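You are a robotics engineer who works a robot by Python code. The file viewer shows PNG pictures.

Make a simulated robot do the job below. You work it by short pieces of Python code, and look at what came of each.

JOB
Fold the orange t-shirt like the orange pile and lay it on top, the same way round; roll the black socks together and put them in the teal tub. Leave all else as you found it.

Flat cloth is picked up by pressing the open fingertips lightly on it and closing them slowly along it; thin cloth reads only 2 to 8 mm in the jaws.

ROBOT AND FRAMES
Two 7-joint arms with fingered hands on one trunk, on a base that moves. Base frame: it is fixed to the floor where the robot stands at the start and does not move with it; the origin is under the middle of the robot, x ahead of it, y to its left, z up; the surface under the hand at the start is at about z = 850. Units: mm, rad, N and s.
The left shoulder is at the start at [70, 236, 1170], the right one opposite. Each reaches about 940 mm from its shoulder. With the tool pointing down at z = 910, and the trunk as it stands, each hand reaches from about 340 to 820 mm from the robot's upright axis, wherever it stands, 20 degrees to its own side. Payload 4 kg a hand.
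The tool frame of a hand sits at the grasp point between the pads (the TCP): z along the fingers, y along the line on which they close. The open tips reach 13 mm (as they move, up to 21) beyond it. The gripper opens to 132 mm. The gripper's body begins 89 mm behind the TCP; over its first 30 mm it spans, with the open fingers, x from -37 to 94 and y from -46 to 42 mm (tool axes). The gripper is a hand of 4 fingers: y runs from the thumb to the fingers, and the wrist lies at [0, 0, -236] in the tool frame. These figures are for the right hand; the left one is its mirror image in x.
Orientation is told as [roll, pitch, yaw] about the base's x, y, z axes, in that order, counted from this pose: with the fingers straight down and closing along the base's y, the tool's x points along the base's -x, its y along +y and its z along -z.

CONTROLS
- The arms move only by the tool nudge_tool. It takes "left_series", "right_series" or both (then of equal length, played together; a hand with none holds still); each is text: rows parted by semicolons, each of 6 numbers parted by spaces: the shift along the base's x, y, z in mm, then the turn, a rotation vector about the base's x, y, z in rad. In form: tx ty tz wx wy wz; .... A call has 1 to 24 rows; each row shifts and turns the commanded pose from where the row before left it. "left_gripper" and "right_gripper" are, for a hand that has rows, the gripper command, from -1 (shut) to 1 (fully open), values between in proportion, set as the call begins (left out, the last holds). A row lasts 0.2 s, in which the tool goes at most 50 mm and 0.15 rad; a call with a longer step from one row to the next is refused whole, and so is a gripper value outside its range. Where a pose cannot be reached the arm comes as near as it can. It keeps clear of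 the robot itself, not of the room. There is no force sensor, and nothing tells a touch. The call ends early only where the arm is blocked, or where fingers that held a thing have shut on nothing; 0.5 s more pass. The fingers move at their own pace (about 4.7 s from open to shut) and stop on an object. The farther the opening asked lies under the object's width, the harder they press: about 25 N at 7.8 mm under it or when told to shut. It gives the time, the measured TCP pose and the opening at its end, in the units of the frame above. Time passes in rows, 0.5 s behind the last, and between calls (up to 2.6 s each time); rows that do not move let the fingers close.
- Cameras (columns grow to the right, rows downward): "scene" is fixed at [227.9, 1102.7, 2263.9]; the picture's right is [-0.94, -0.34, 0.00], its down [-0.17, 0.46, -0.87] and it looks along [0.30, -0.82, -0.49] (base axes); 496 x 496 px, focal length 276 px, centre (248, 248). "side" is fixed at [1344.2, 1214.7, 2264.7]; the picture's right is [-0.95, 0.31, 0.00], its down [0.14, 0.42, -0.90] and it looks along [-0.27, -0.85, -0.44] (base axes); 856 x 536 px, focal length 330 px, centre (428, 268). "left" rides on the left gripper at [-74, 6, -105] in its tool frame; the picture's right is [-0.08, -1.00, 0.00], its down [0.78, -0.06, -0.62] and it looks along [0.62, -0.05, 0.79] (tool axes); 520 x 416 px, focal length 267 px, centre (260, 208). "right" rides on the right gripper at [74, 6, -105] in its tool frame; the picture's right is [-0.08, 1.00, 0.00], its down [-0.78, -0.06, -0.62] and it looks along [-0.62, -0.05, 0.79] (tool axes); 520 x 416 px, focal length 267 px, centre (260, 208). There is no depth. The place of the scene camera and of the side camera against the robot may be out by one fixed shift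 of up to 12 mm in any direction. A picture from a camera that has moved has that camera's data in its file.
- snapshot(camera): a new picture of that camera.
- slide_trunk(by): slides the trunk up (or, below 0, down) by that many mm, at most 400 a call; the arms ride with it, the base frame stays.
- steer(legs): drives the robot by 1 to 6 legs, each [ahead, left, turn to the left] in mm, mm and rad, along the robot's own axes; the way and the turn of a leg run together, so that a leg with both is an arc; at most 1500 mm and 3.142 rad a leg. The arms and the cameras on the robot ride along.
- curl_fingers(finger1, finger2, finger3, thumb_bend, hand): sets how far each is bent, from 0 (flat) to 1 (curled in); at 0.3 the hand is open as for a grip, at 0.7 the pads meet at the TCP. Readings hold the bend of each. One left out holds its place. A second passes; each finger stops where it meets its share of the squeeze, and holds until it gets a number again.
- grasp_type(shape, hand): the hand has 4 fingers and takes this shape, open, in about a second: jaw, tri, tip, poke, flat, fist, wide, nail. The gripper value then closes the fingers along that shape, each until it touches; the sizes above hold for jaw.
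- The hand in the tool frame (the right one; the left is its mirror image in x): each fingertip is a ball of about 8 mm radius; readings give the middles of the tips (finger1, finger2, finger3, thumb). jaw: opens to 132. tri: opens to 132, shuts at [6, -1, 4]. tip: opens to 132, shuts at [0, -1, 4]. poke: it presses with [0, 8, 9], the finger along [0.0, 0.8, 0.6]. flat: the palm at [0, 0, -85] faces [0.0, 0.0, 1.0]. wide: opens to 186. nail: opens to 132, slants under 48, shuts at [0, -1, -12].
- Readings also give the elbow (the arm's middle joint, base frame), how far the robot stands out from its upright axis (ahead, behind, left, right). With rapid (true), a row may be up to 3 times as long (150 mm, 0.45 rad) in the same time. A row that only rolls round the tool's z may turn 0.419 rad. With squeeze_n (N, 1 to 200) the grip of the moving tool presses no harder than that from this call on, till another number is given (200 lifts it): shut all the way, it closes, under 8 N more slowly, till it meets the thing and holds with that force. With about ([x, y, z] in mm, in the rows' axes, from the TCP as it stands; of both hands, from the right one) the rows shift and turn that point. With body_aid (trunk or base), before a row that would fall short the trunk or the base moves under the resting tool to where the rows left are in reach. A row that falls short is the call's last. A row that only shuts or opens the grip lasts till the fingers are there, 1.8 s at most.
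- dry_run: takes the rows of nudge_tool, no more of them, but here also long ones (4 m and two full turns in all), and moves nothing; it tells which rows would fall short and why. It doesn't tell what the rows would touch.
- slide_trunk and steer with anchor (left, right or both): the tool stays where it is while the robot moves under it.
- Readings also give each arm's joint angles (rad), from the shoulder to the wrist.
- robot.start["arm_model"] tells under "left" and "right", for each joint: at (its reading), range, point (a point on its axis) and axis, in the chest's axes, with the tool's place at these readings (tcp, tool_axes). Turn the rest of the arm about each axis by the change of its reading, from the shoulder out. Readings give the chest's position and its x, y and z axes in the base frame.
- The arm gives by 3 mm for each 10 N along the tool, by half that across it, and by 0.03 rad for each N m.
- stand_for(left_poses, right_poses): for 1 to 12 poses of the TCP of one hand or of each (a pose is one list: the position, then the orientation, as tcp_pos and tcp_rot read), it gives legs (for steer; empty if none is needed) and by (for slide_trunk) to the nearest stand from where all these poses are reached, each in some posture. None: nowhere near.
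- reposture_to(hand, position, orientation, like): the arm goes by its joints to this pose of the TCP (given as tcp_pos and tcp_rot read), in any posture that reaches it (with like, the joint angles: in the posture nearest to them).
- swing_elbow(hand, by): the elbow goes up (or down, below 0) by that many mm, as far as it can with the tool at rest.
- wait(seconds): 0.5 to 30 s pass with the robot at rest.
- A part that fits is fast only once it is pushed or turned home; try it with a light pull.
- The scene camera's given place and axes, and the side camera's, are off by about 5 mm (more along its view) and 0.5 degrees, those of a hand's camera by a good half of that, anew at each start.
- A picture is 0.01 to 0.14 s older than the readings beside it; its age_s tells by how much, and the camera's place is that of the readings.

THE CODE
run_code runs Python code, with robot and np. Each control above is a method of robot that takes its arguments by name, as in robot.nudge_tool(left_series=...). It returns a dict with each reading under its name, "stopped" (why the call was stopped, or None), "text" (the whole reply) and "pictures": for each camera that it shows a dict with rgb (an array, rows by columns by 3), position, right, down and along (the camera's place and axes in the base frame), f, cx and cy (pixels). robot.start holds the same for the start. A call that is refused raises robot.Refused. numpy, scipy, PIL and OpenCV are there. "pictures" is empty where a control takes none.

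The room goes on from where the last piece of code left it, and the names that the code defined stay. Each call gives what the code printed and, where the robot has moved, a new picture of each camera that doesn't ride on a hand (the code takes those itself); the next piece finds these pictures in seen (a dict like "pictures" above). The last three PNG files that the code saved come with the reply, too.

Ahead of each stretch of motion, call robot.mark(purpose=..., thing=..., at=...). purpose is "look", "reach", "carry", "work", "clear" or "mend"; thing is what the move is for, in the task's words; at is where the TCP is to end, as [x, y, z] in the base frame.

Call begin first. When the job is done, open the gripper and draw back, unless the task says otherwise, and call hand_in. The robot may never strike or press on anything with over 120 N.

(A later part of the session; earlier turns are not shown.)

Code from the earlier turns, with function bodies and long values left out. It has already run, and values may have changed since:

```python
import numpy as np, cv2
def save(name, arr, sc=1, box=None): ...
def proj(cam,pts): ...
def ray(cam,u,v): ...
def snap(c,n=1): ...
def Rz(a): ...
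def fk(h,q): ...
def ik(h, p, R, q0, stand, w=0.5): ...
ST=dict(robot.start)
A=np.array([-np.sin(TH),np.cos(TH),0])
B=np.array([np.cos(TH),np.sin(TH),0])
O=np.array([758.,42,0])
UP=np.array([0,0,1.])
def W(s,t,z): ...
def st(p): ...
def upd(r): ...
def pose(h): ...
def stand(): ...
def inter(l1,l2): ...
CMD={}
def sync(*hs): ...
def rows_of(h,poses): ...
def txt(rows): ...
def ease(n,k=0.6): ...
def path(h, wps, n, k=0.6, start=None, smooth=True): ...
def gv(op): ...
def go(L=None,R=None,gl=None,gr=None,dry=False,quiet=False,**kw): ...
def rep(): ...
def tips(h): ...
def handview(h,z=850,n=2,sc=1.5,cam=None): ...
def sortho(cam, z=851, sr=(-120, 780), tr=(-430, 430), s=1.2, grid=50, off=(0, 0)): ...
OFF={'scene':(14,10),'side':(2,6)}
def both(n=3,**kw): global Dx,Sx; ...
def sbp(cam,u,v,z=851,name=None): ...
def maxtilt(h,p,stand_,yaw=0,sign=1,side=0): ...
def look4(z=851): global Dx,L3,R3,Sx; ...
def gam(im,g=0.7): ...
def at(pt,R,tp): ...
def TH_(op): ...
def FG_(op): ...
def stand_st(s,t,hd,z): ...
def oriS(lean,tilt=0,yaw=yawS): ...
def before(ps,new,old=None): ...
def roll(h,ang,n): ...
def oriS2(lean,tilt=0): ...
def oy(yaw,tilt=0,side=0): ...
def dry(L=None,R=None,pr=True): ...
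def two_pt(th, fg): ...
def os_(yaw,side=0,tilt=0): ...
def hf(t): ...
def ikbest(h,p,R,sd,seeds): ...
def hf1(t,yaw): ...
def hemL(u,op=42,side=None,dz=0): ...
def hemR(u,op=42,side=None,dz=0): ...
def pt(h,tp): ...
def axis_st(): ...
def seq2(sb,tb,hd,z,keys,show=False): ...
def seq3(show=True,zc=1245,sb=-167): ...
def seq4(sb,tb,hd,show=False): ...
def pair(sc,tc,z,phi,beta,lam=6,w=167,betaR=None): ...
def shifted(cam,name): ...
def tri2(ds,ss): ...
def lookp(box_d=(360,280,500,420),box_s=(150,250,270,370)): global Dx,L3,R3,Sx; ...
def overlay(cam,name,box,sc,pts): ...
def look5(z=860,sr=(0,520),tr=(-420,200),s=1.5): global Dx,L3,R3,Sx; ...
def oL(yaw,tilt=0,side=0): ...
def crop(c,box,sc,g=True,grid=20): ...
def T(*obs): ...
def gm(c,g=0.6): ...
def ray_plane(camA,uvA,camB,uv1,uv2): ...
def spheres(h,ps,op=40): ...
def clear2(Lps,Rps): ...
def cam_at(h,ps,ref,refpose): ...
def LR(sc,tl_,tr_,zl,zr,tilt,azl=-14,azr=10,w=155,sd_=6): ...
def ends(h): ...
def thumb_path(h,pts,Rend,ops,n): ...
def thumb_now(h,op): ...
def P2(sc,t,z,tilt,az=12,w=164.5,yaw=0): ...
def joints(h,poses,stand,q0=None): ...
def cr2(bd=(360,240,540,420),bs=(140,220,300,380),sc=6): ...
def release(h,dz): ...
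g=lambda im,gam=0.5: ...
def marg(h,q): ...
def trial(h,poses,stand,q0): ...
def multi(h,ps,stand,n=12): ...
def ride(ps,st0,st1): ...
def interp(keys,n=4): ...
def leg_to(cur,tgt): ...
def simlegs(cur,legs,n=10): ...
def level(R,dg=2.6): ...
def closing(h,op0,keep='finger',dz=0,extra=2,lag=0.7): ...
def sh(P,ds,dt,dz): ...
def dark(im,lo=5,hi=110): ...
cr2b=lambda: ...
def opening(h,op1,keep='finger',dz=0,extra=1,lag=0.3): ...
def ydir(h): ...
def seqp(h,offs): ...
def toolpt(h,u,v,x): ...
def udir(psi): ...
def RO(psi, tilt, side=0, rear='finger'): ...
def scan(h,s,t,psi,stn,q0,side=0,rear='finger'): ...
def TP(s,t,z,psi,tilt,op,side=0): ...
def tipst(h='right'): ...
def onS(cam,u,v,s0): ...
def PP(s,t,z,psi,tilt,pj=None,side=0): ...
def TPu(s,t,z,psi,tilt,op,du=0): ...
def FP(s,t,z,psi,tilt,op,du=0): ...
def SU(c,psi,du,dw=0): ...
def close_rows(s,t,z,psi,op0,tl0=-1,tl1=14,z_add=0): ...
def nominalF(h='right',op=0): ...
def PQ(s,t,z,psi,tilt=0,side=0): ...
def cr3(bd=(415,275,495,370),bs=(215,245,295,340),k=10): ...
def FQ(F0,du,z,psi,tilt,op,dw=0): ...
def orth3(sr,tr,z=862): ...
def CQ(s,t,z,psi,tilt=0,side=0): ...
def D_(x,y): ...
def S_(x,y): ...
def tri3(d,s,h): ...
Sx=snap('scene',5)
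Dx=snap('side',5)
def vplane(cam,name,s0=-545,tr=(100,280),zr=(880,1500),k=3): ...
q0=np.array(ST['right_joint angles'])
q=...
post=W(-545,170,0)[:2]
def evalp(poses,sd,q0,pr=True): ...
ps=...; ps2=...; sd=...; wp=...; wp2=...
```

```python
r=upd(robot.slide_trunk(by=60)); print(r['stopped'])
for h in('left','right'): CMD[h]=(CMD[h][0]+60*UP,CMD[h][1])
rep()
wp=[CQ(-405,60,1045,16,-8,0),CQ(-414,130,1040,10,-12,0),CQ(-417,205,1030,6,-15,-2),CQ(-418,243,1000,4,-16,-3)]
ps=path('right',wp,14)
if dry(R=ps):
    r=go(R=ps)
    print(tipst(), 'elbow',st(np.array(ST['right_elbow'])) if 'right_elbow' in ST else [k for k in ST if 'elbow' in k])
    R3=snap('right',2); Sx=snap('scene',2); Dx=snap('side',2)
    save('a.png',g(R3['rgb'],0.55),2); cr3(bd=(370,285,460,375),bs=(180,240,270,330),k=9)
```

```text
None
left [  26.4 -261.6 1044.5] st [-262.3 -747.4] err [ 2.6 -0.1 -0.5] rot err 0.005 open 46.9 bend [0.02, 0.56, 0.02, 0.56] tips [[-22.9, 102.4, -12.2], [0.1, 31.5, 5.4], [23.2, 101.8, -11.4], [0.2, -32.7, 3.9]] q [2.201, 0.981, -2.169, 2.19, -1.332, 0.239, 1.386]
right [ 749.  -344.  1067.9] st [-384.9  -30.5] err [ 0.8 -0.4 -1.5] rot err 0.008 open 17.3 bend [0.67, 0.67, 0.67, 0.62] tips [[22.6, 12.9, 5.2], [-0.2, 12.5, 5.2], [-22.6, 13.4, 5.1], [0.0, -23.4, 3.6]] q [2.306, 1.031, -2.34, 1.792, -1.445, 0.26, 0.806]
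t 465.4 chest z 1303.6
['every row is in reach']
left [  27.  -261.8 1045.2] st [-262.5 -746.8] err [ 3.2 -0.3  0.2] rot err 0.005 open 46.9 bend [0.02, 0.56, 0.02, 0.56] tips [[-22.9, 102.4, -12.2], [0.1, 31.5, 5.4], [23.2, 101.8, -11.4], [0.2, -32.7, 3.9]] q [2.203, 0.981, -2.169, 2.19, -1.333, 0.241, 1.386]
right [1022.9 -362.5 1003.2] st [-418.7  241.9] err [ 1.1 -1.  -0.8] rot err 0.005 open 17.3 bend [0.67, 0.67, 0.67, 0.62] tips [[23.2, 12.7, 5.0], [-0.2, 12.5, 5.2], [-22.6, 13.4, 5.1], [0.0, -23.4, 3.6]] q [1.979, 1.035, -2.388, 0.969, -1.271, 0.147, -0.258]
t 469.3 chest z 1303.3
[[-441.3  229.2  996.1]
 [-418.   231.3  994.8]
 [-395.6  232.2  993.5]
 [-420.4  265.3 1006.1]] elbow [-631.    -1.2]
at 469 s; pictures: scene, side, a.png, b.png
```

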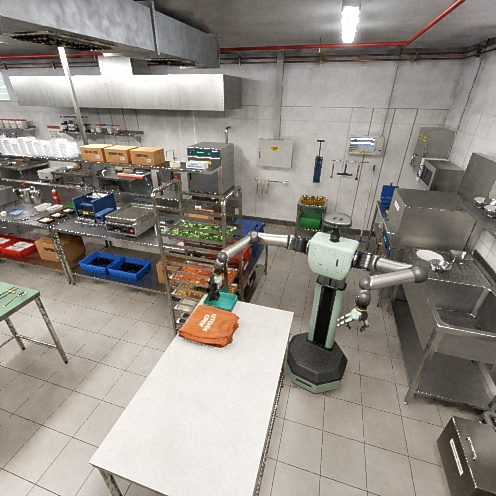

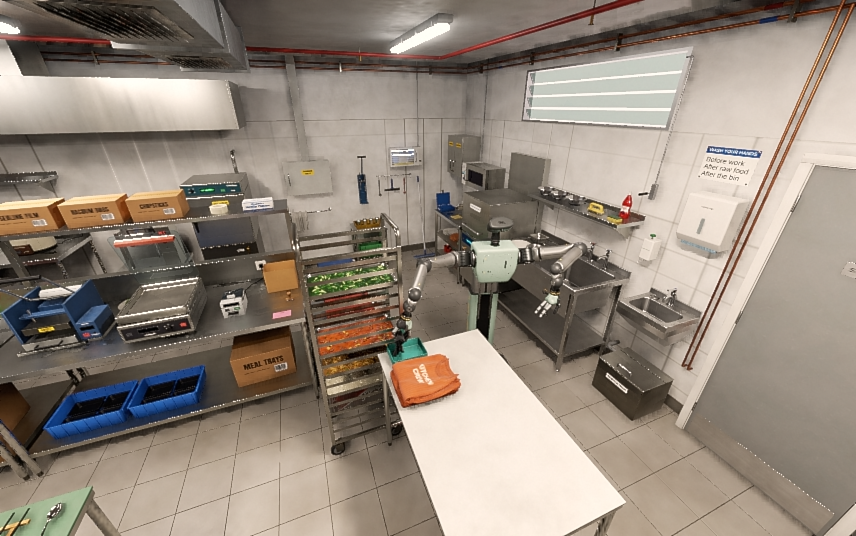

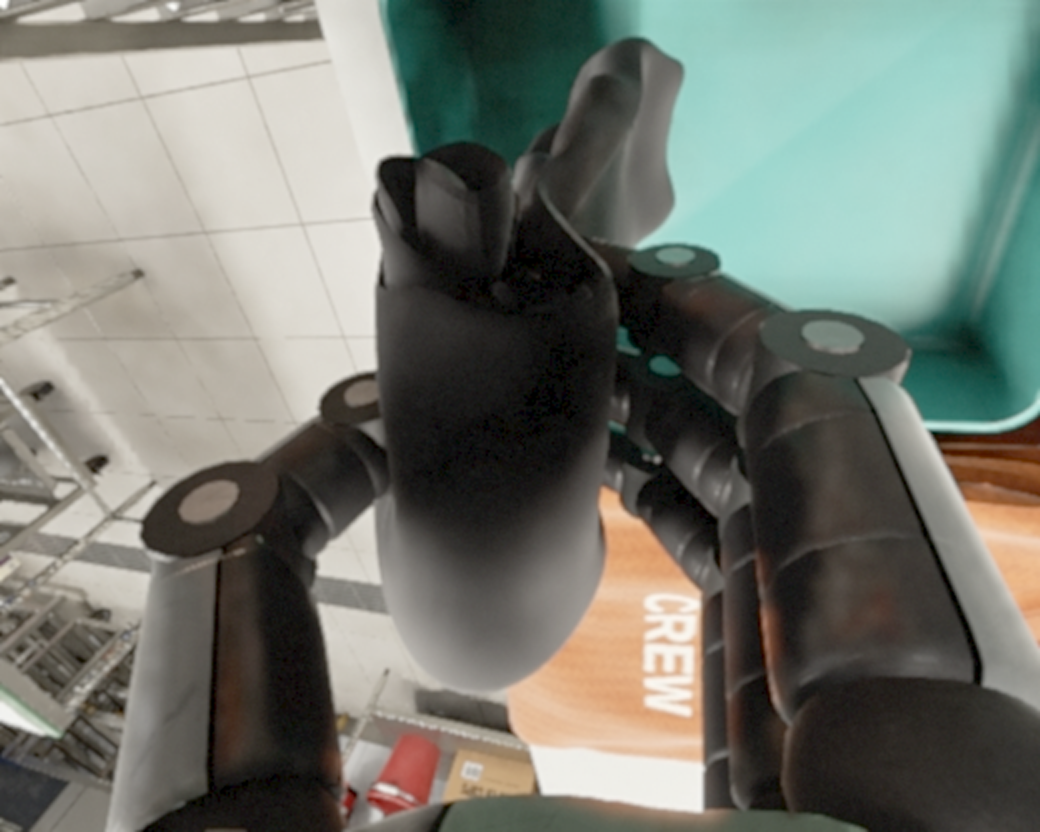

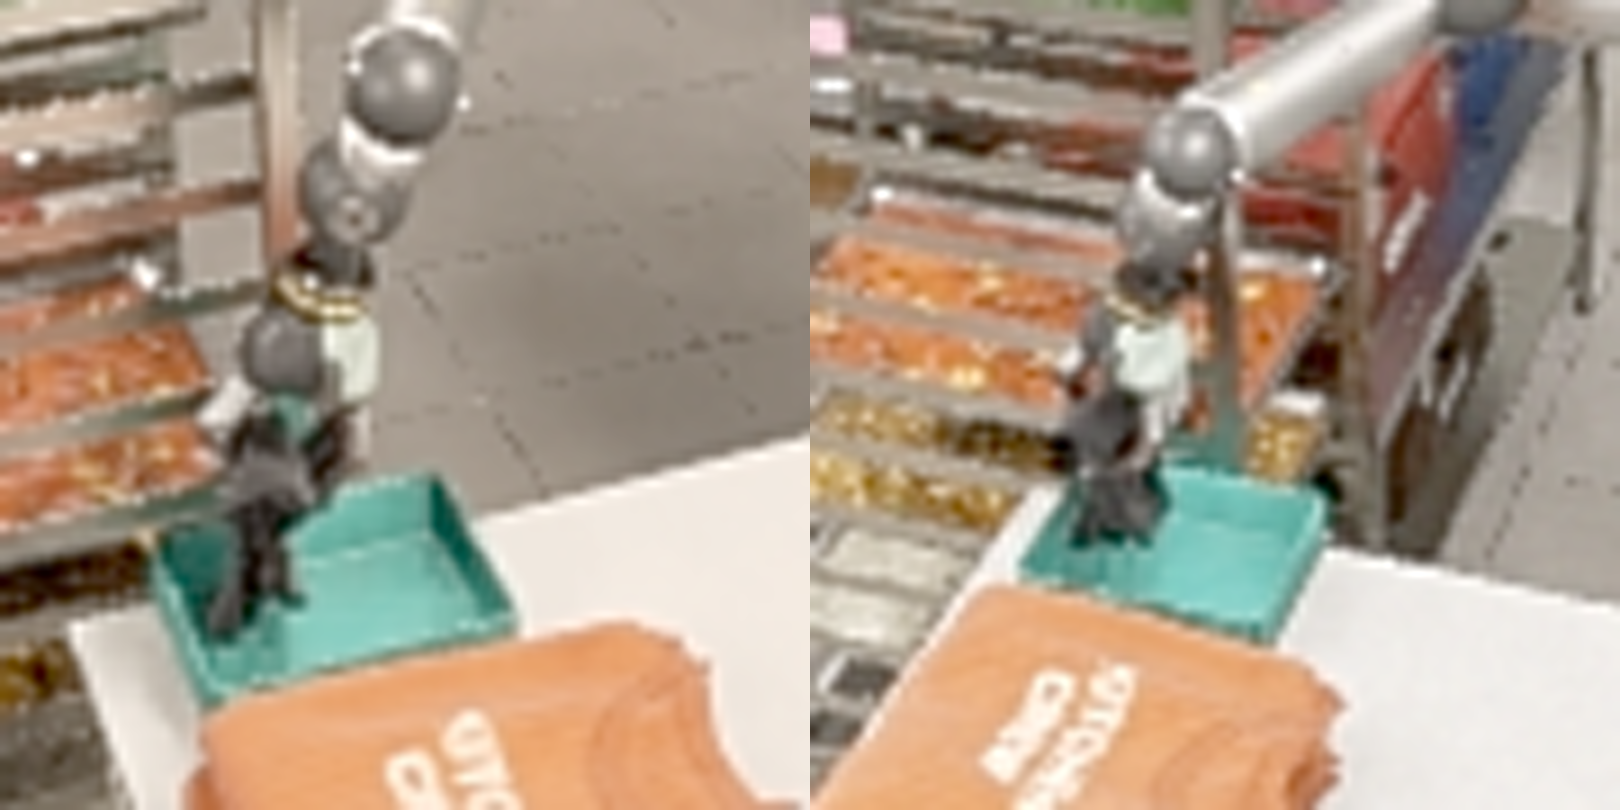

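```python
def D_(x,y): return (370+x/9,285+y/9)
def S_(x,y): return (180+(x-810)/9,240+y/9)
print('far cuff',tri3((222,636),(1080,545),None))
print('near cuff far corner',tri3((298,603),(1145,543),(665,222)))
print('near cuff near corner',tri3(None,(1168,500),(682,65)))
save('a.png',np.hstack([sortho(R3,905,(-540,-290),(40,340),2.5,20),sortho(R3,853,(-540,-290),(40,340),2.5,20)]))
```

```text
far cuff (array([-423.1,  272.7,  873.7]), array([1.4, 1.4]))
near cuff far corner (array([-425. ,  215.7,  886. ]), array([1.9, 2.2, 1.2]))
near cuff near corner (array([-475. ,  211.1,  894.8]), array([0.8, 0.8]))
at 469 s; pictures: a.png
```

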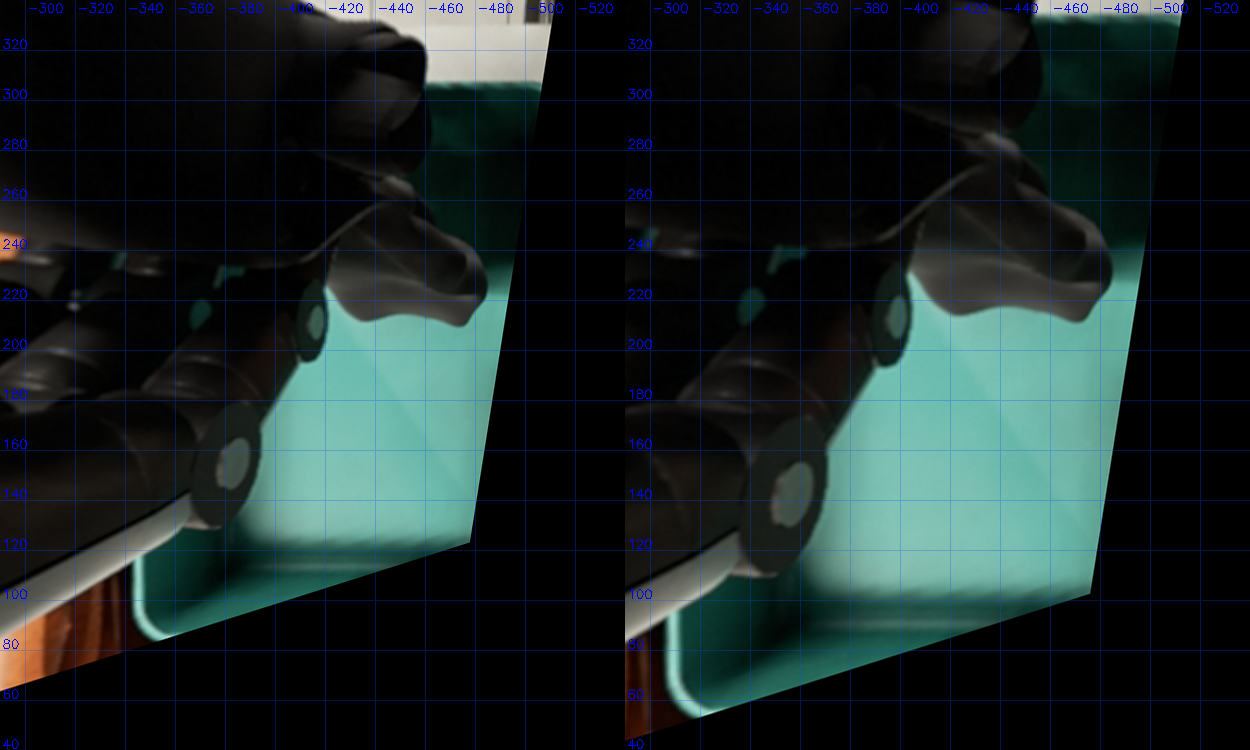

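```python
wp2=[CQ(-418,250,975,4,-16,-3),CQ(-418,232,962,4,-15,-3),CQ(-419,190,952,4,-10,-3),CQ(-420,158,932,3,-5,-2)]
ps=path('right',wp2,12)
print(evalp(ps,stand(),ST['right_joint angles'],pr=False)[:2])
if dry(R=ps):
    r=go(R=ps)
    print(tipst(), 'elbow',st(np.array(ST['right_elbow'])))
    R3=snap('right',2); Sx=snap('scene',2); Dx=snap('side',2)
    save('a.png',g(R3['rgb'],0.55),2); cr3(bd=(370,285,460,375),bs=(180,240,270,330),k=9)
```

```text
(np.float64(0.0004554137396542456), np.float64(84.29107556794273))
['every row is in reach']
left [  27.3 -261.8 1045.6] st [-262.5 -746.5] err [ 3.5 -0.3  0.6] rot err 0.005 open 46.9 bend [0.02, 0.56, 0.02, 0.56] tips [[-22.9, 102.4, -12.2], [0.1, 31.5, 5.4], [23.2, 101.8, -11.4], [0.2, -32.7, 3.9]] q [2.199, 0.979, -2.169, 2.19, -1.332, 0.239, 1.386]
right [ 938.1 -369.5  935.3] st [-420.9  156.8] err [ 0.3 -1.1 -1.1] rot err 0.004 open 17.3 bend [0.67, 0.67, 0.67, 0.62] tips [[23.2, 12.7, 5.0], [-0.2, 12.5, 5.2], [-22.6, 13.4, 5.1], [0.0, -23.4, 3.6]] q [1.808, 1.148, -2.168, 1.175, -1.274, 0.141, -0.164]
t 474.1 chest z 1304.4
[[-443.5  143.3  930. ]
 [-420.2  144.9  929. ]
 [-397.8  145.3  928.3]
 [-422.4  180.4  933.7]] elbow [-658.6   10.5]
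at 474 s; pictures: scene, side, a.png, b.png
```

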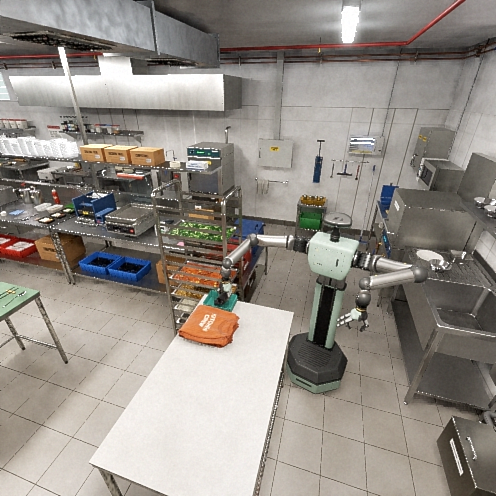

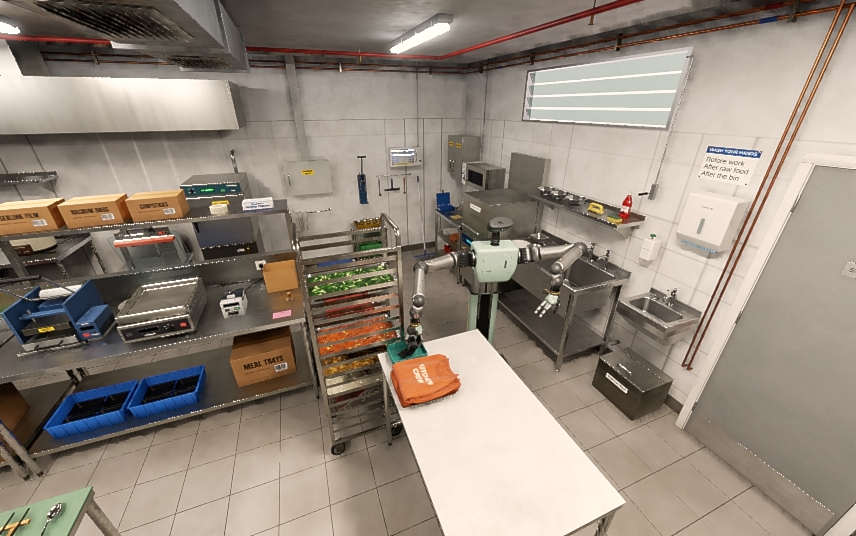

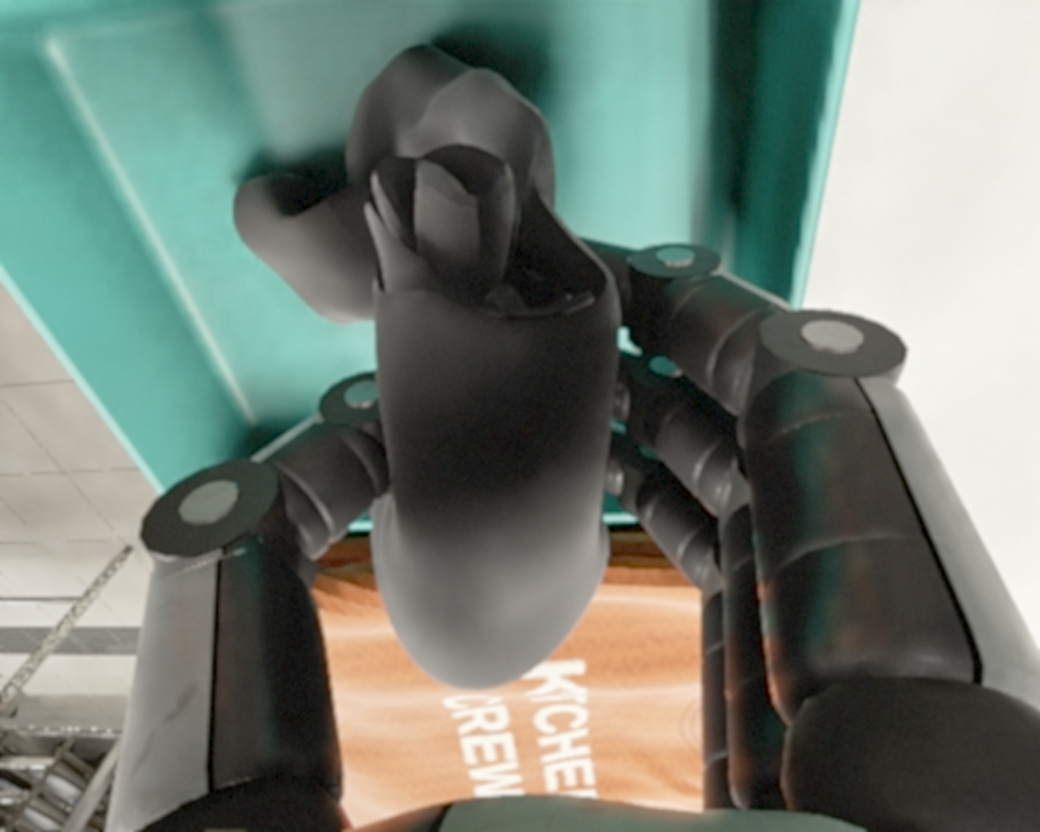

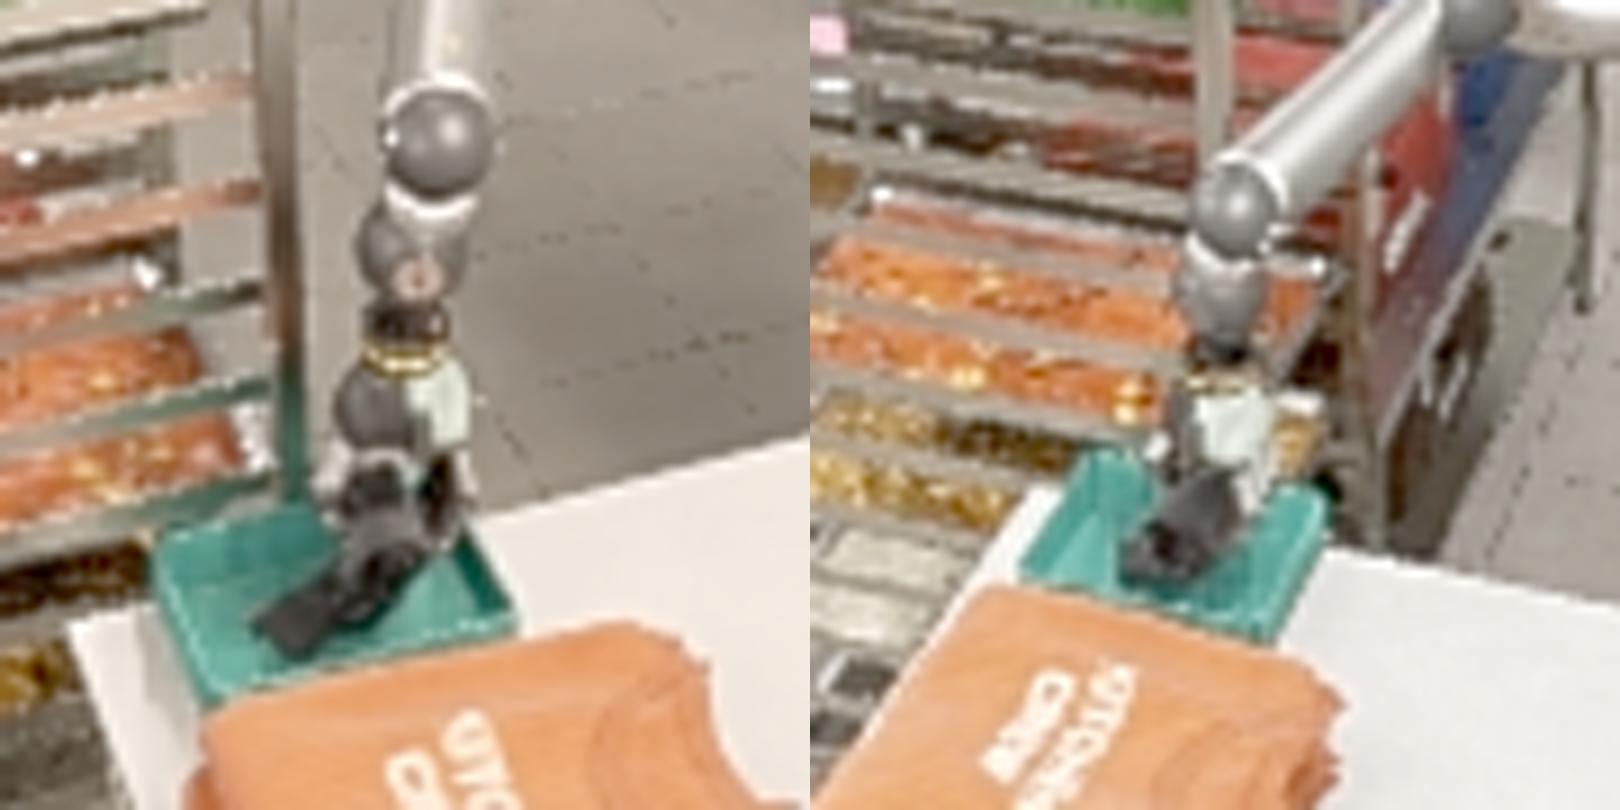

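```python
p,R=pose('right')
def toolx(u,v,x):
    d=R.T@ray(R3,u/2,v/2); o=R.T@(np.array(R3['position'])-p); return np.round(o+d*(x-o[0])/d[0],1)
print('finger1 mid joint',toolx(835,338,33),'its rear edge',toolx(907,352,33),'distal joint',toolx(677,257,31))
print('thumb mid joint',toolx(208,500,12),'front edge',toolx(142,530,12),'distal',toolx(362,392,10))
save('a.png',np.hstack([sortho(R3,905,(-540,-290),(40,340),2.5,20),sortho(R3,856,(-540,-290),(40,340),2.5,20)]))
```

```text
finger1 mid joint [ 33.   47.  -38.4] its rear edge [ 33.   54.4 -43.2] distal joint [31.  33.7 -0.4]
thumb mid joint [ 12.  -52.5 -42.9] front edge [ 12.  -60.6 -48.8] distal [ 10.  -34.2 -10.6]
at 474 s; pictures: a.png
```

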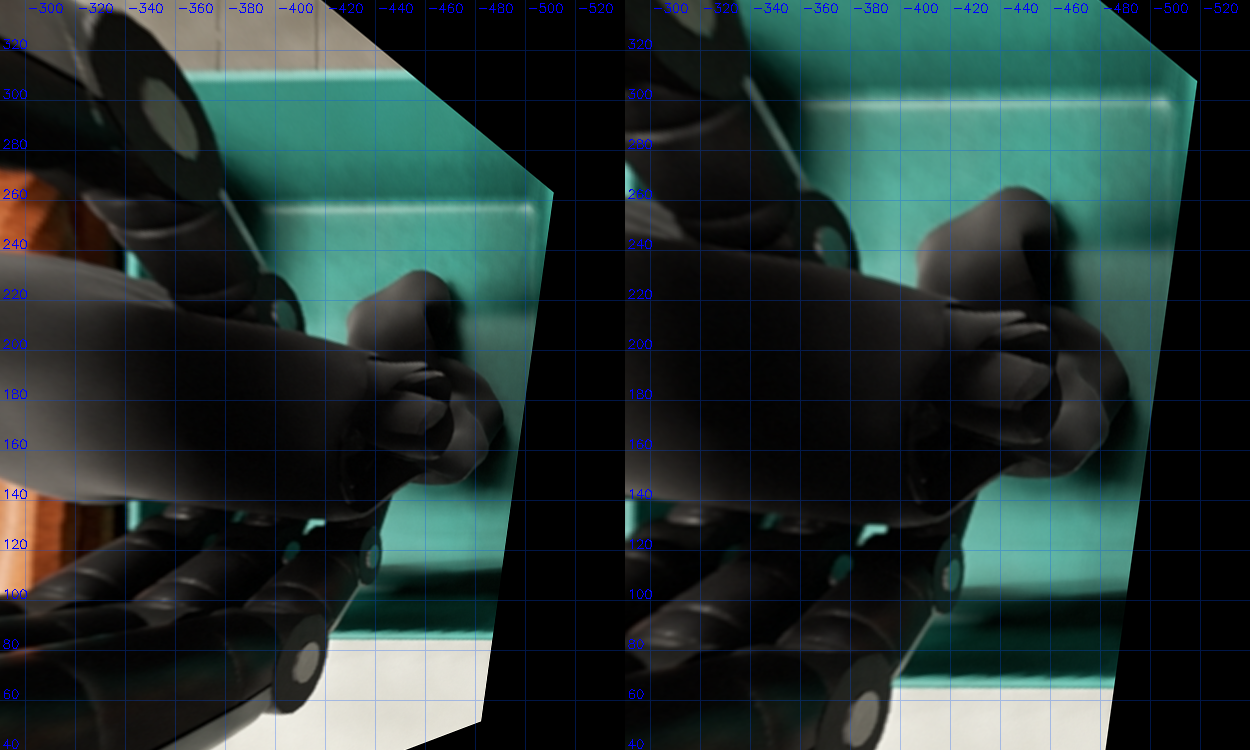

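```python
ps=path('right',[CQ(-421,158,905,2,-2,-2),CQ(-421,168,872,2,2,-1)],7)
r=go(R=ps,quiet=True); print(tipst())
F0=tipst()[1]
def FJ(du,z,tilt,op,side=-1,psi=2,yf=None):
    yf=op/2+7.5 if yf is None else yf
    p,R=at(W(F0[0],F0[1],z),RO(psi,tilt,side),(0,yf,5.2)); return (p+udir(psi)*du,R)
ps=[]
for i in range(11):
    op=min(74,17.3+5.6*(i+0.8)); f=(op-17.3)/(74-17.3)
    yf=12.6+(74/2+7.5-12.6)*f
    ps.append(FJ(0,F0[2]-2*f,2-9*f**1.3,op,yf=yf))
robot.mark(purpose='clear',thing='rolled black socks',at=[float(v) for v in ps[-1][0]])
r=go(R=ps,gr=74)
print(tipst(), 'elbow',st(np.array(ST['right_elbow'])))
R3=snap('right',2); Sx=snap('scene',2); Dx=snap('side',2)
save('a.png',g(R3['rgb'],0.55),2); cr3(bd=(370,295,450,375),bs=(180,250,260,330),k=10)
```

```text
[[-444.4  154.5  871.9]
 [-421.1  155.6  871.3]
 [-398.7  155.5  871. ]
 [-422.6  189.8  871.6]]
left [  27.3 -261.8 1045.6] st [-262.5 -746.5] err [ 3.5 -0.3  0.6] rot err 0.005 open 46.9 bend [0.02, 0.56, 0.02, 0.56] tips [[-22.9, 102.4, -12.2], [0.1, 31.5, 5.4], [23.2, 101.8, -11.4], [0.2, -32.7, 3.9]] q [2.201, 0.981, -2.169, 2.19, -1.332, 0.239, 1.386]
right [ 981.9 -369.7  878.5] st [-423.6  200.6] err [ 1.5 -0.9 -1.4] rot err 0.008 open 74.1 bend [0.48, 0.48, 0.48, 0.47] tips [[23.1, 45.8, 5.8], [0.4, 45.5, 4.8], [-22.6, 44.5, 4.5], [-0.7, -46.6, 3.4]] q [1.62, 1.077, -2.173, 0.949, -1.098, 0.218, -0.264]
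t 479.9 chest z 1304.4
[[-445.   154.8  867.9]
 [-422.3  155.9  868.5]
 [-399.4  157.8  868.5]
 [-424.7  247.2  880.5]] elbow [-633.2    3.8]
at 480 s; pictures: scene, side, a.png, b.png
```

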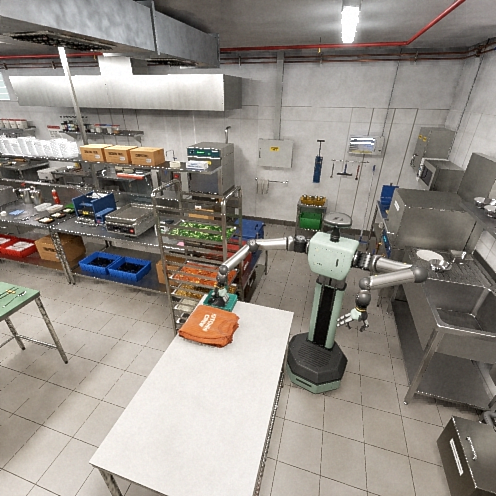

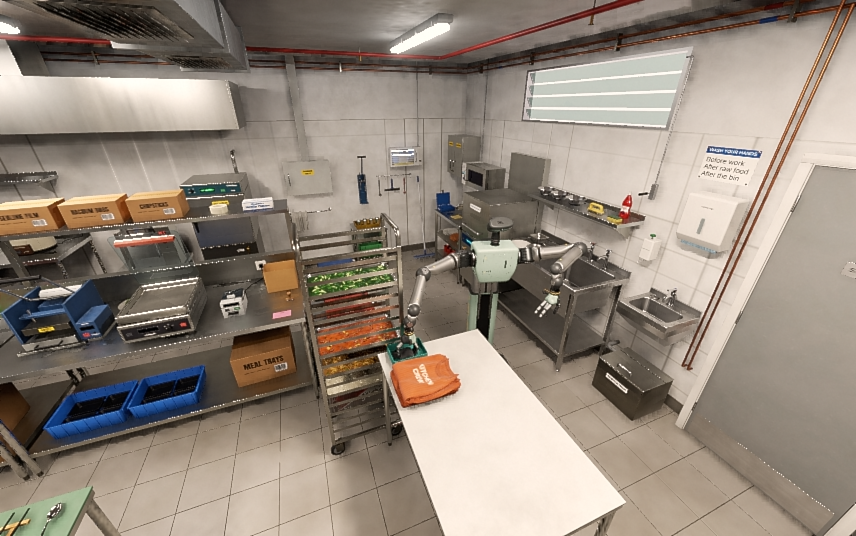

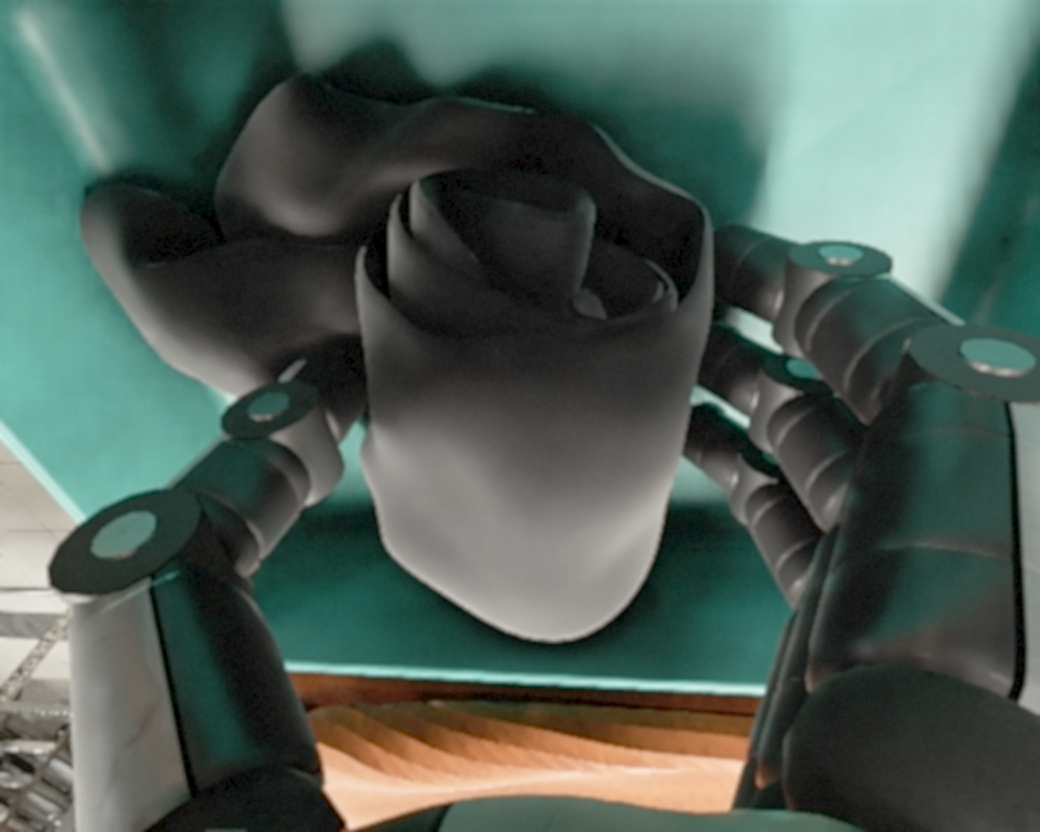

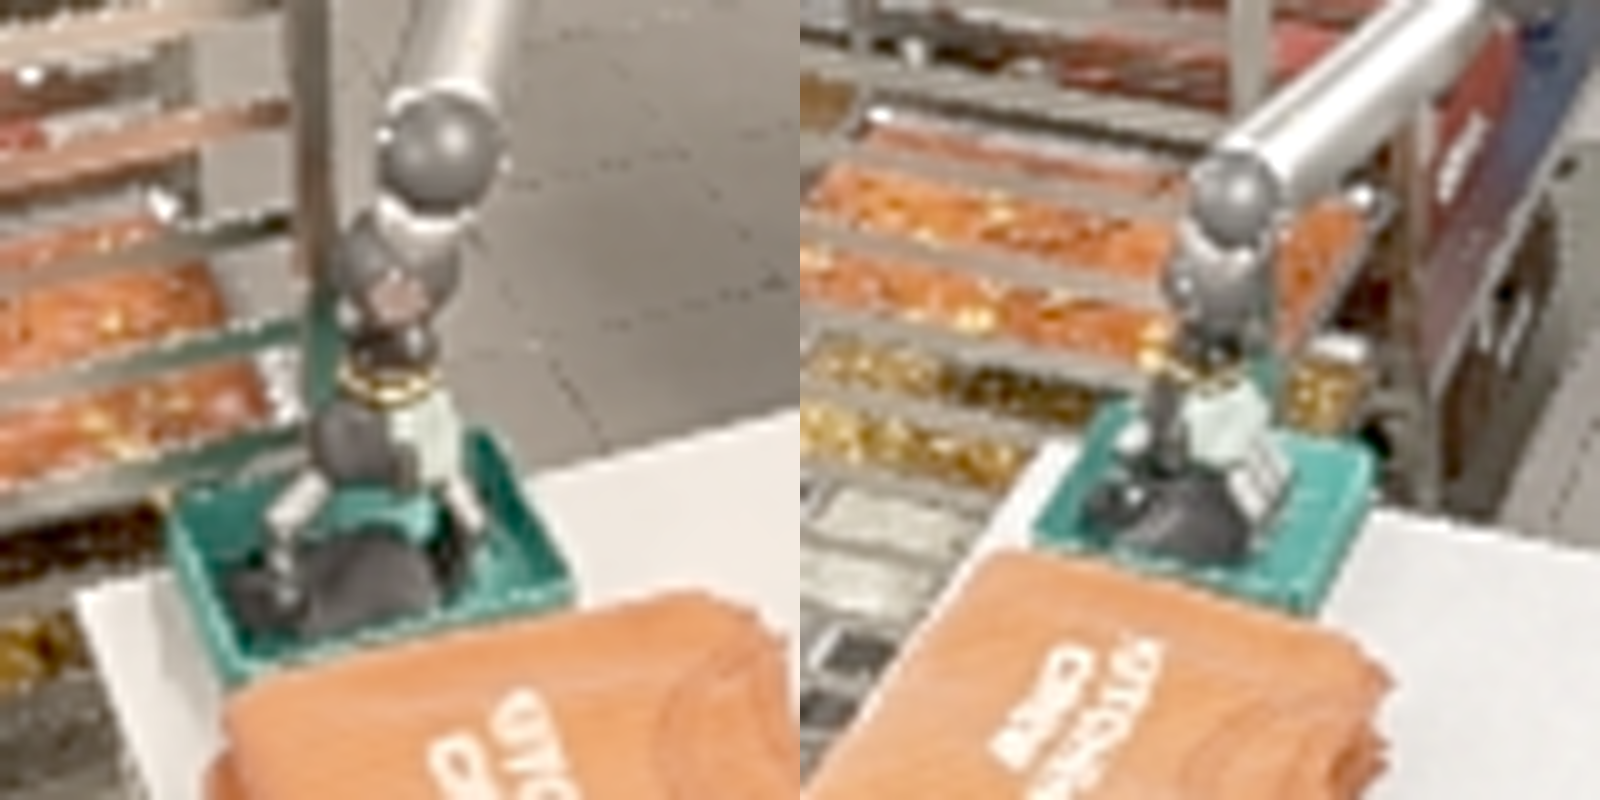

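```python
save('a.png',g(np.hstack([sortho(R3,862,(-520,-330),(110,320),3.4,20),sortho(R3,880,(-520,-330),(110,320),3.4,20)]),0.55))
p,R=pose('right')
print('finger1 mid joint',toolx(998,355,33),'distal joint',toolx(838,253,31),'tip end',toolx(722,262,23))
print('thumb mid joint',toolx(125,535,12),'distal',toolx(266,405,10))
```

```text
finger1 mid joint [ 33.   65.5 -44.8] distal joint [31.  64.3 -3.6] tip end [23.  48.6 14.7]
thumb mid joint [ 12.  -62.8 -49.4] distal [ 10.  -54.4 -12.9]
at 480 s; pictures: a.png
```

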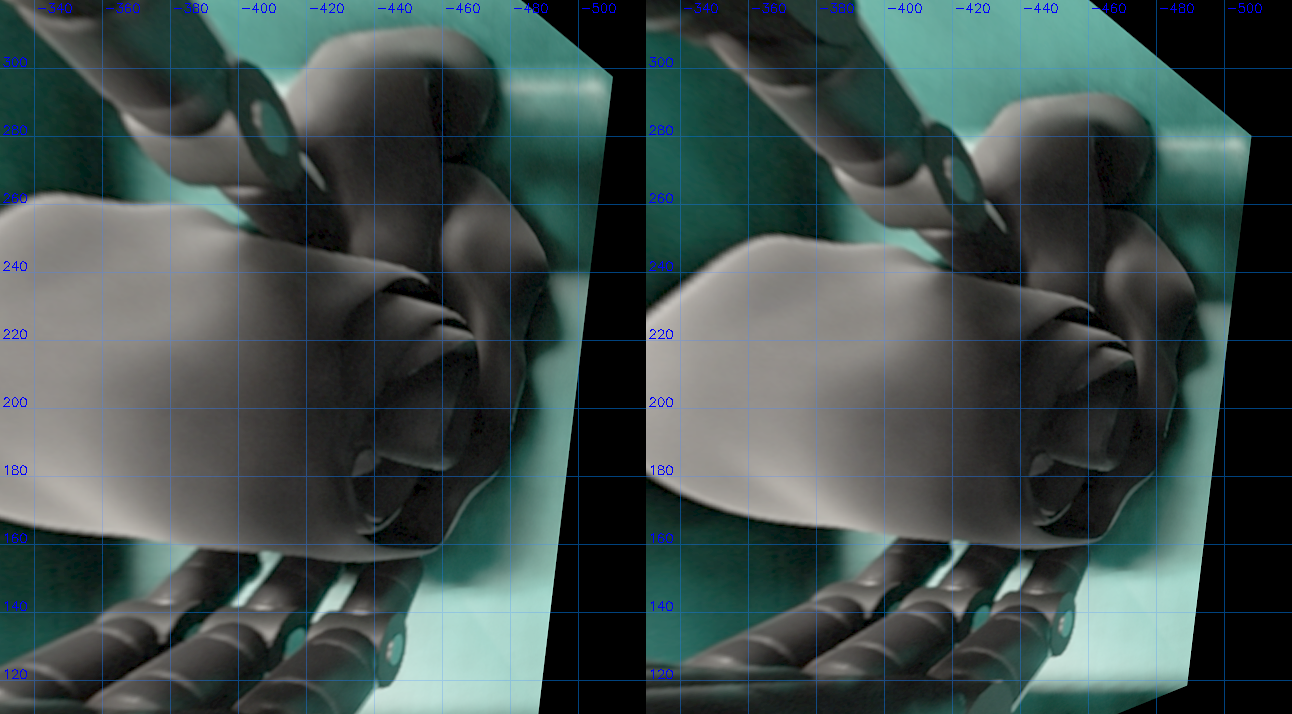

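```python
def FR(s,t,z,tilt,side=-1,psi=2): return at(W(s,t,z),RO(psi,tilt,side),(0,45.3,5.0))
wp=[FR(-422,163,870,-8),FR(-422,169,877,-11),FR(-421,179,885.5,-15,-2),FR(-420,192,892,-19,-3),FR(-419,207,896,-22,-3),FR(-419,224,897,-24,-4)]
ps=path('right',wp,13,k=0.4)
print(evalp(ps[::3]+[FR(-419,244,897,-26,-4)],stand(),ST['right_joint angles'])[:2])
for p_,R_ in ps[::2]:
    th=p_+R_@np.array([-0.7,-46.6,3.4]); kn=p_+R_@np.array([23,66,-44]); print('thumb',np.round(st(th)),round(th[2]),'knuckle',np.round(st(kn)),round(kn[2]))
dry(R=ps)
```

```text
[-423.  205.] 881 e 0.0 el [-628.    3.] 1295 wr [-418.  174.] clear 77 cam [-515.  182.] 1.61 1.06 -2.18 0.93 -1.09 0.21 -0.27
[-423.  214.] 892 e 0.0 el [-636.    5.] 1302 wr [-417.  166.] clear 79 cam [-514.  183.] 1.65 1.08 -2.19 0.99 -1.10 0.12 -0.24
[-422.  225.] 906 e 0.0 el [-634.    5.] 1308 wr [-410.  159.] clear 86 cam [-510.  186.] 1.69 1.08 -2.20 1.02 -1.12 0.02 -0.22
[-420.  244.] 917 e 0.0 el [-630.    3.] 1311 wr [-405.  158.] clear 89 cam [-507.  195.] 1.70 1.06 -2.22 1.01 -1.11 -0.05 -0.21
[-420.  263.] 920 e 0.0 el [-618.   -1.] 1308 wr [-400.  168.] clear 90 cam [-505.  210.] 1.68 1.02 -2.24 0.93 -1.10 -0.05 -0.23
[-420.  283.] 921 e 0.0 el [-610.   -4.] 1304 wr [-400.  180.] clear 88 cam [-504.  225.] 1.66 1.00 -2.25 0.86 -1.07 -0.04 -0.25
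(np.float64(0.0006706661296697861), np.float64(77.1974229437652))
thumb [-424.  252.] 883 knuckle [-443.  133.] 916
thumb [-424.  257.] 892 knuckle [-443.  138.] 920
thumb [-424.  263.] 904 knuckle [-442.  142.] 925
thumb [-423.  271.] 916 knuckle [-440.  149.] 930
thumb [-422.  281.] 926 knuckle [-439.  158.] 933
thumb [-421.  295.] 933 knuckle [-438.  172.] 935
thumb [-421.  307.] 936 knuckle [-437.  184.] 935
['every row is in reach']
at 480 s; pictures: scene, side
```

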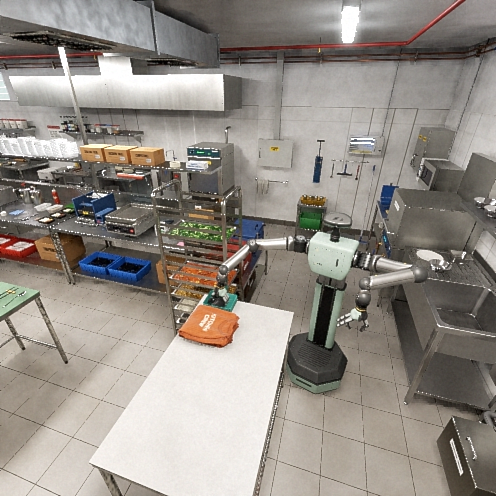

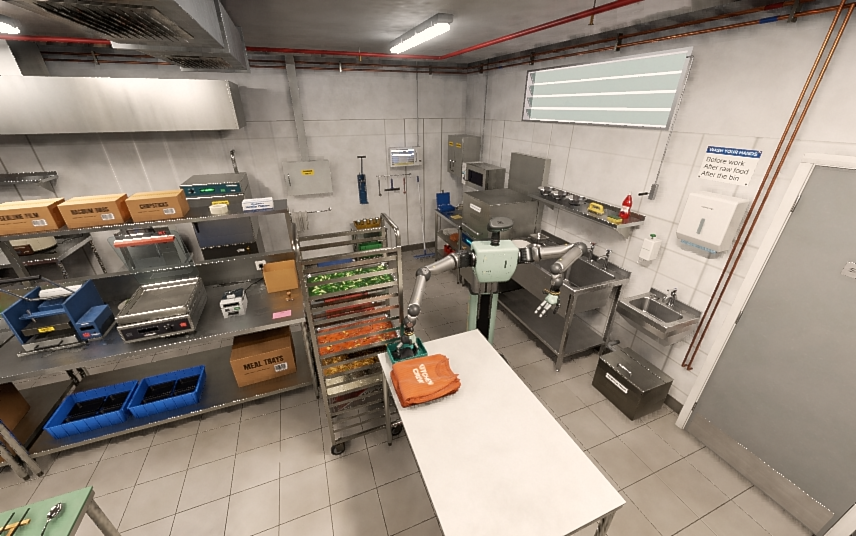

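```python
robot.mark(purpose='work',thing='roll the black socks over their cuffs in the teal tub',at=[float(v) for v in ps[-1][0]])
r=go(R=ps)
print(tipst(), 'elbow',st(np.array(ST['right_elbow'])))
R3=snap('right',2); Sx=snap('scene',2); Dx=snap('side',2)
save('a.png',g(R3['rgb'],0.55),2); cr3(bd=(370,295,450,375),bs=(180,250,260,330),k=10)
```

```text
left [  27.3 -261.8 1045.6] st [-262.5 -746.5] err [ 3.5 -0.3  0.6] rot err 0.005 open 46.9 bend [0.02, 0.56, 0.02, 0.56] tips [[-22.9, 102.4, -12.2], [0.1, 31.5, 5.4], [23.2, 101.8, -11.4], [0.2, -32.7, 3.9]] q [2.203, 0.981, -2.168, 2.19, -1.333, 0.243, 1.386]
right [1045.3 -362.6  918.8] st [-420.   264.3] err [ 0.9  0.1 -1.2] rot err 0.002 open 74.1 bend [0.48, 0.48, 0.48, 0.47] tips [[23.1, 45.8, 5.8], [0.4, 45.5, 4.8], [-22.6, 44.5, 4.5], [-0.7, -46.6, 3.4]] q [1.66, 1.052, -2.159, 0.937, -1.127, -0.093, -0.258]
t 483.6 chest z 1303.2
[[-442.1  223.3  896.4]
 [-419.4  224.6  896. ]
 [-396.5  226.8  895.1]
 [-421.   308.2  934.6]] elbow [-625.1    1.1]
at 484 s; pictures: scene, side, a.png, b.png
```

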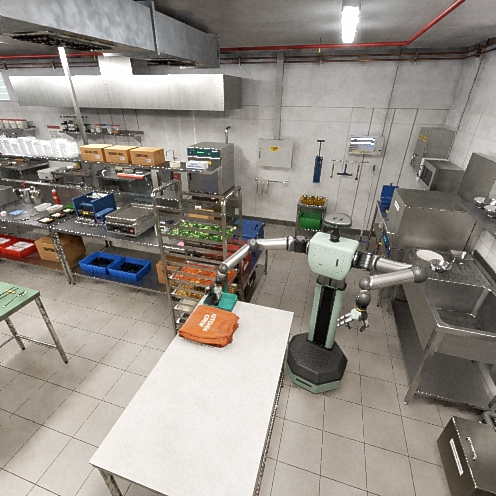

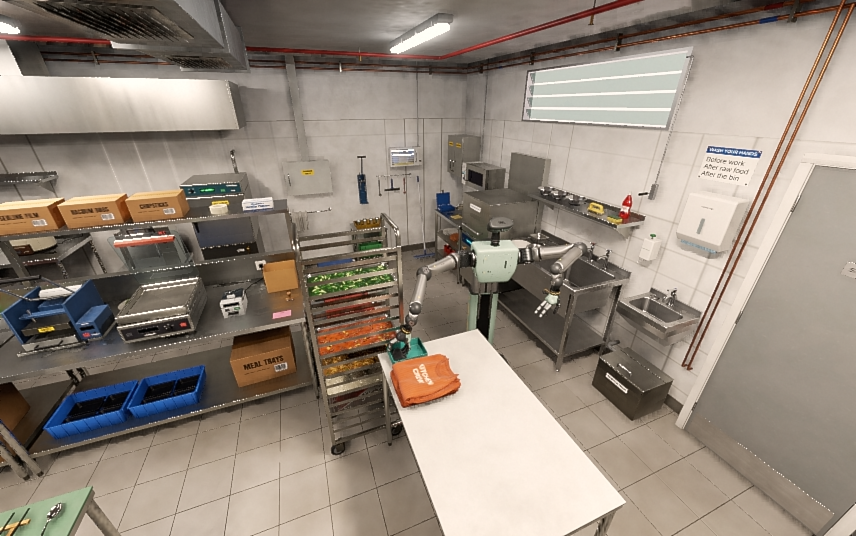

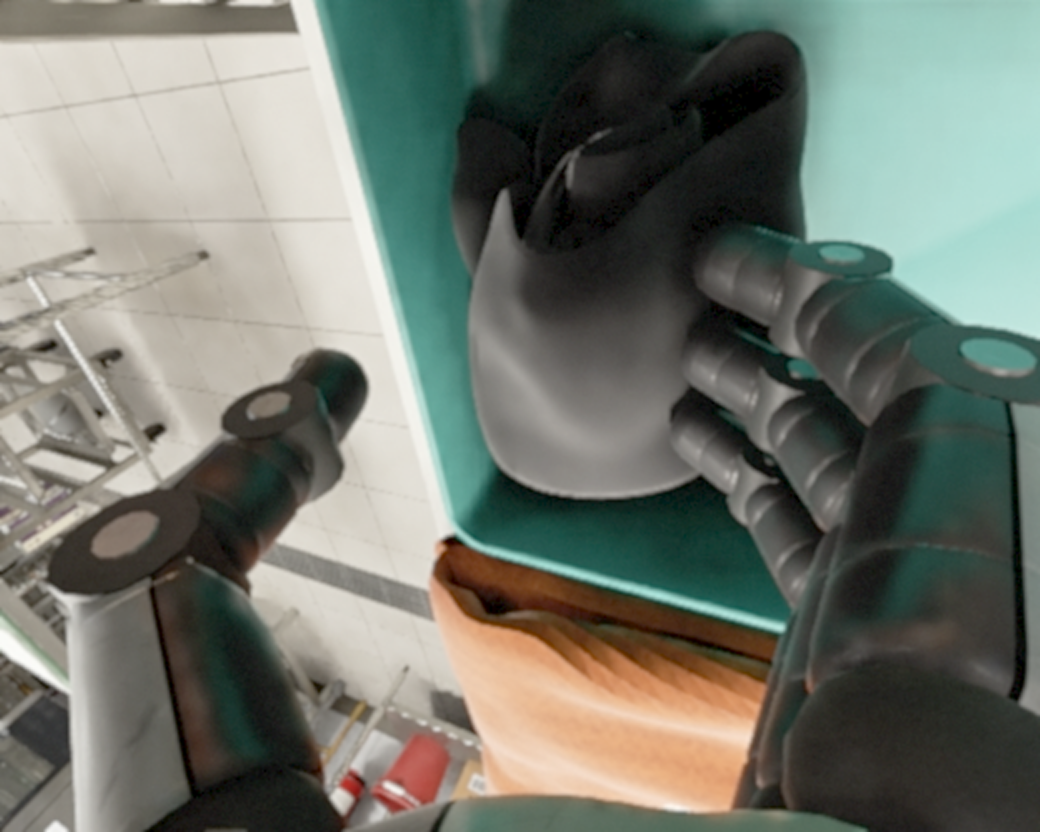

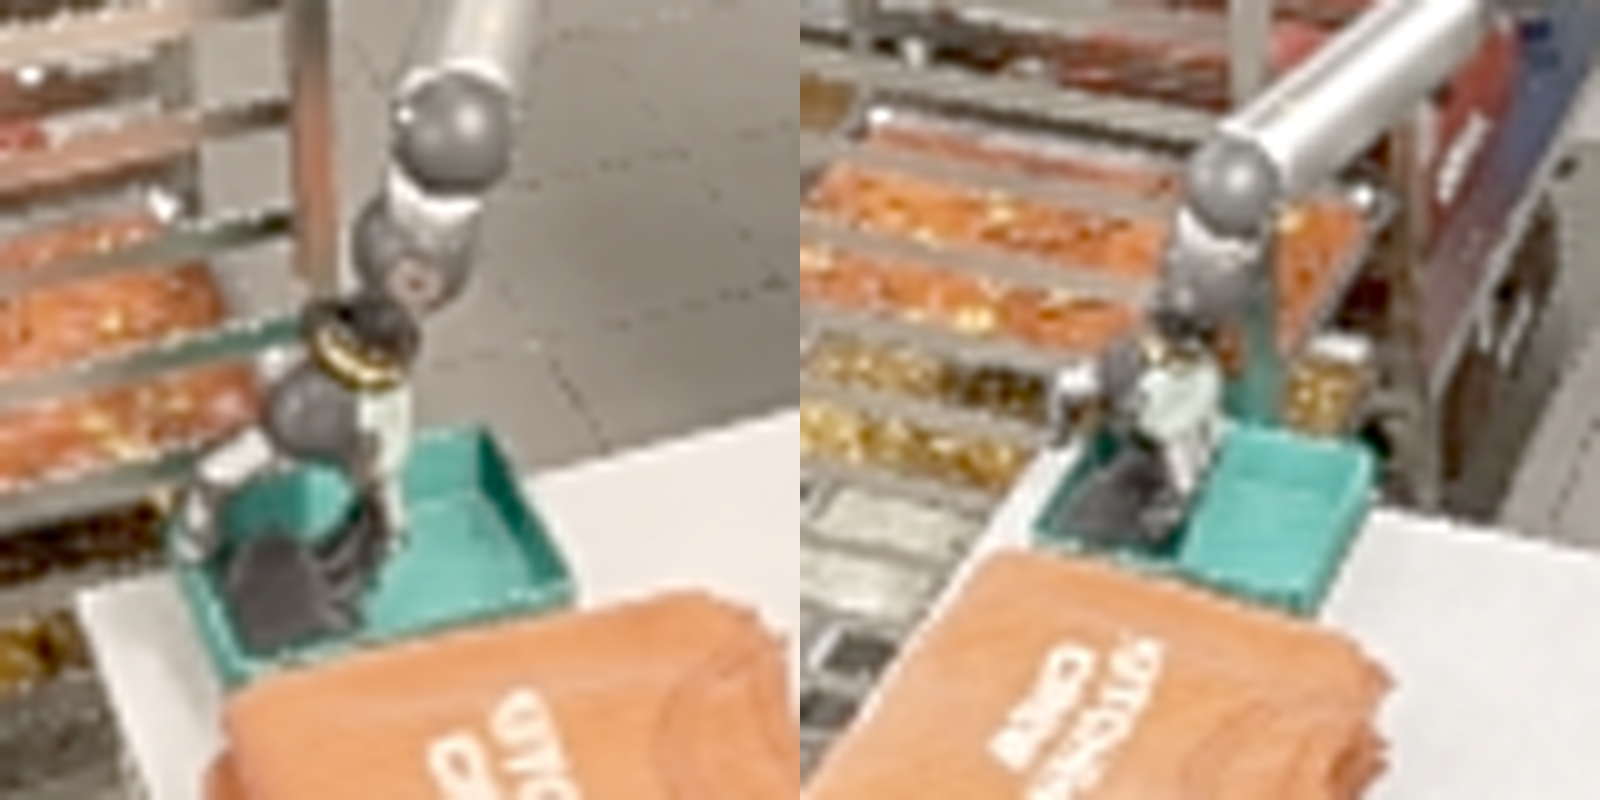

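```python
save('a.png',g(np.hstack([sortho(R3,862,(-520,-330),(130,330),3.4,20),sortho(R3,888,(-520,-330),(130,330),3.4,20)]),0.55))
save('b.png',dark(R3['rgb'],0,110),4,box=(200,0,440,270))
```

```text
at 484 s; pictures: a.png, b.png
```

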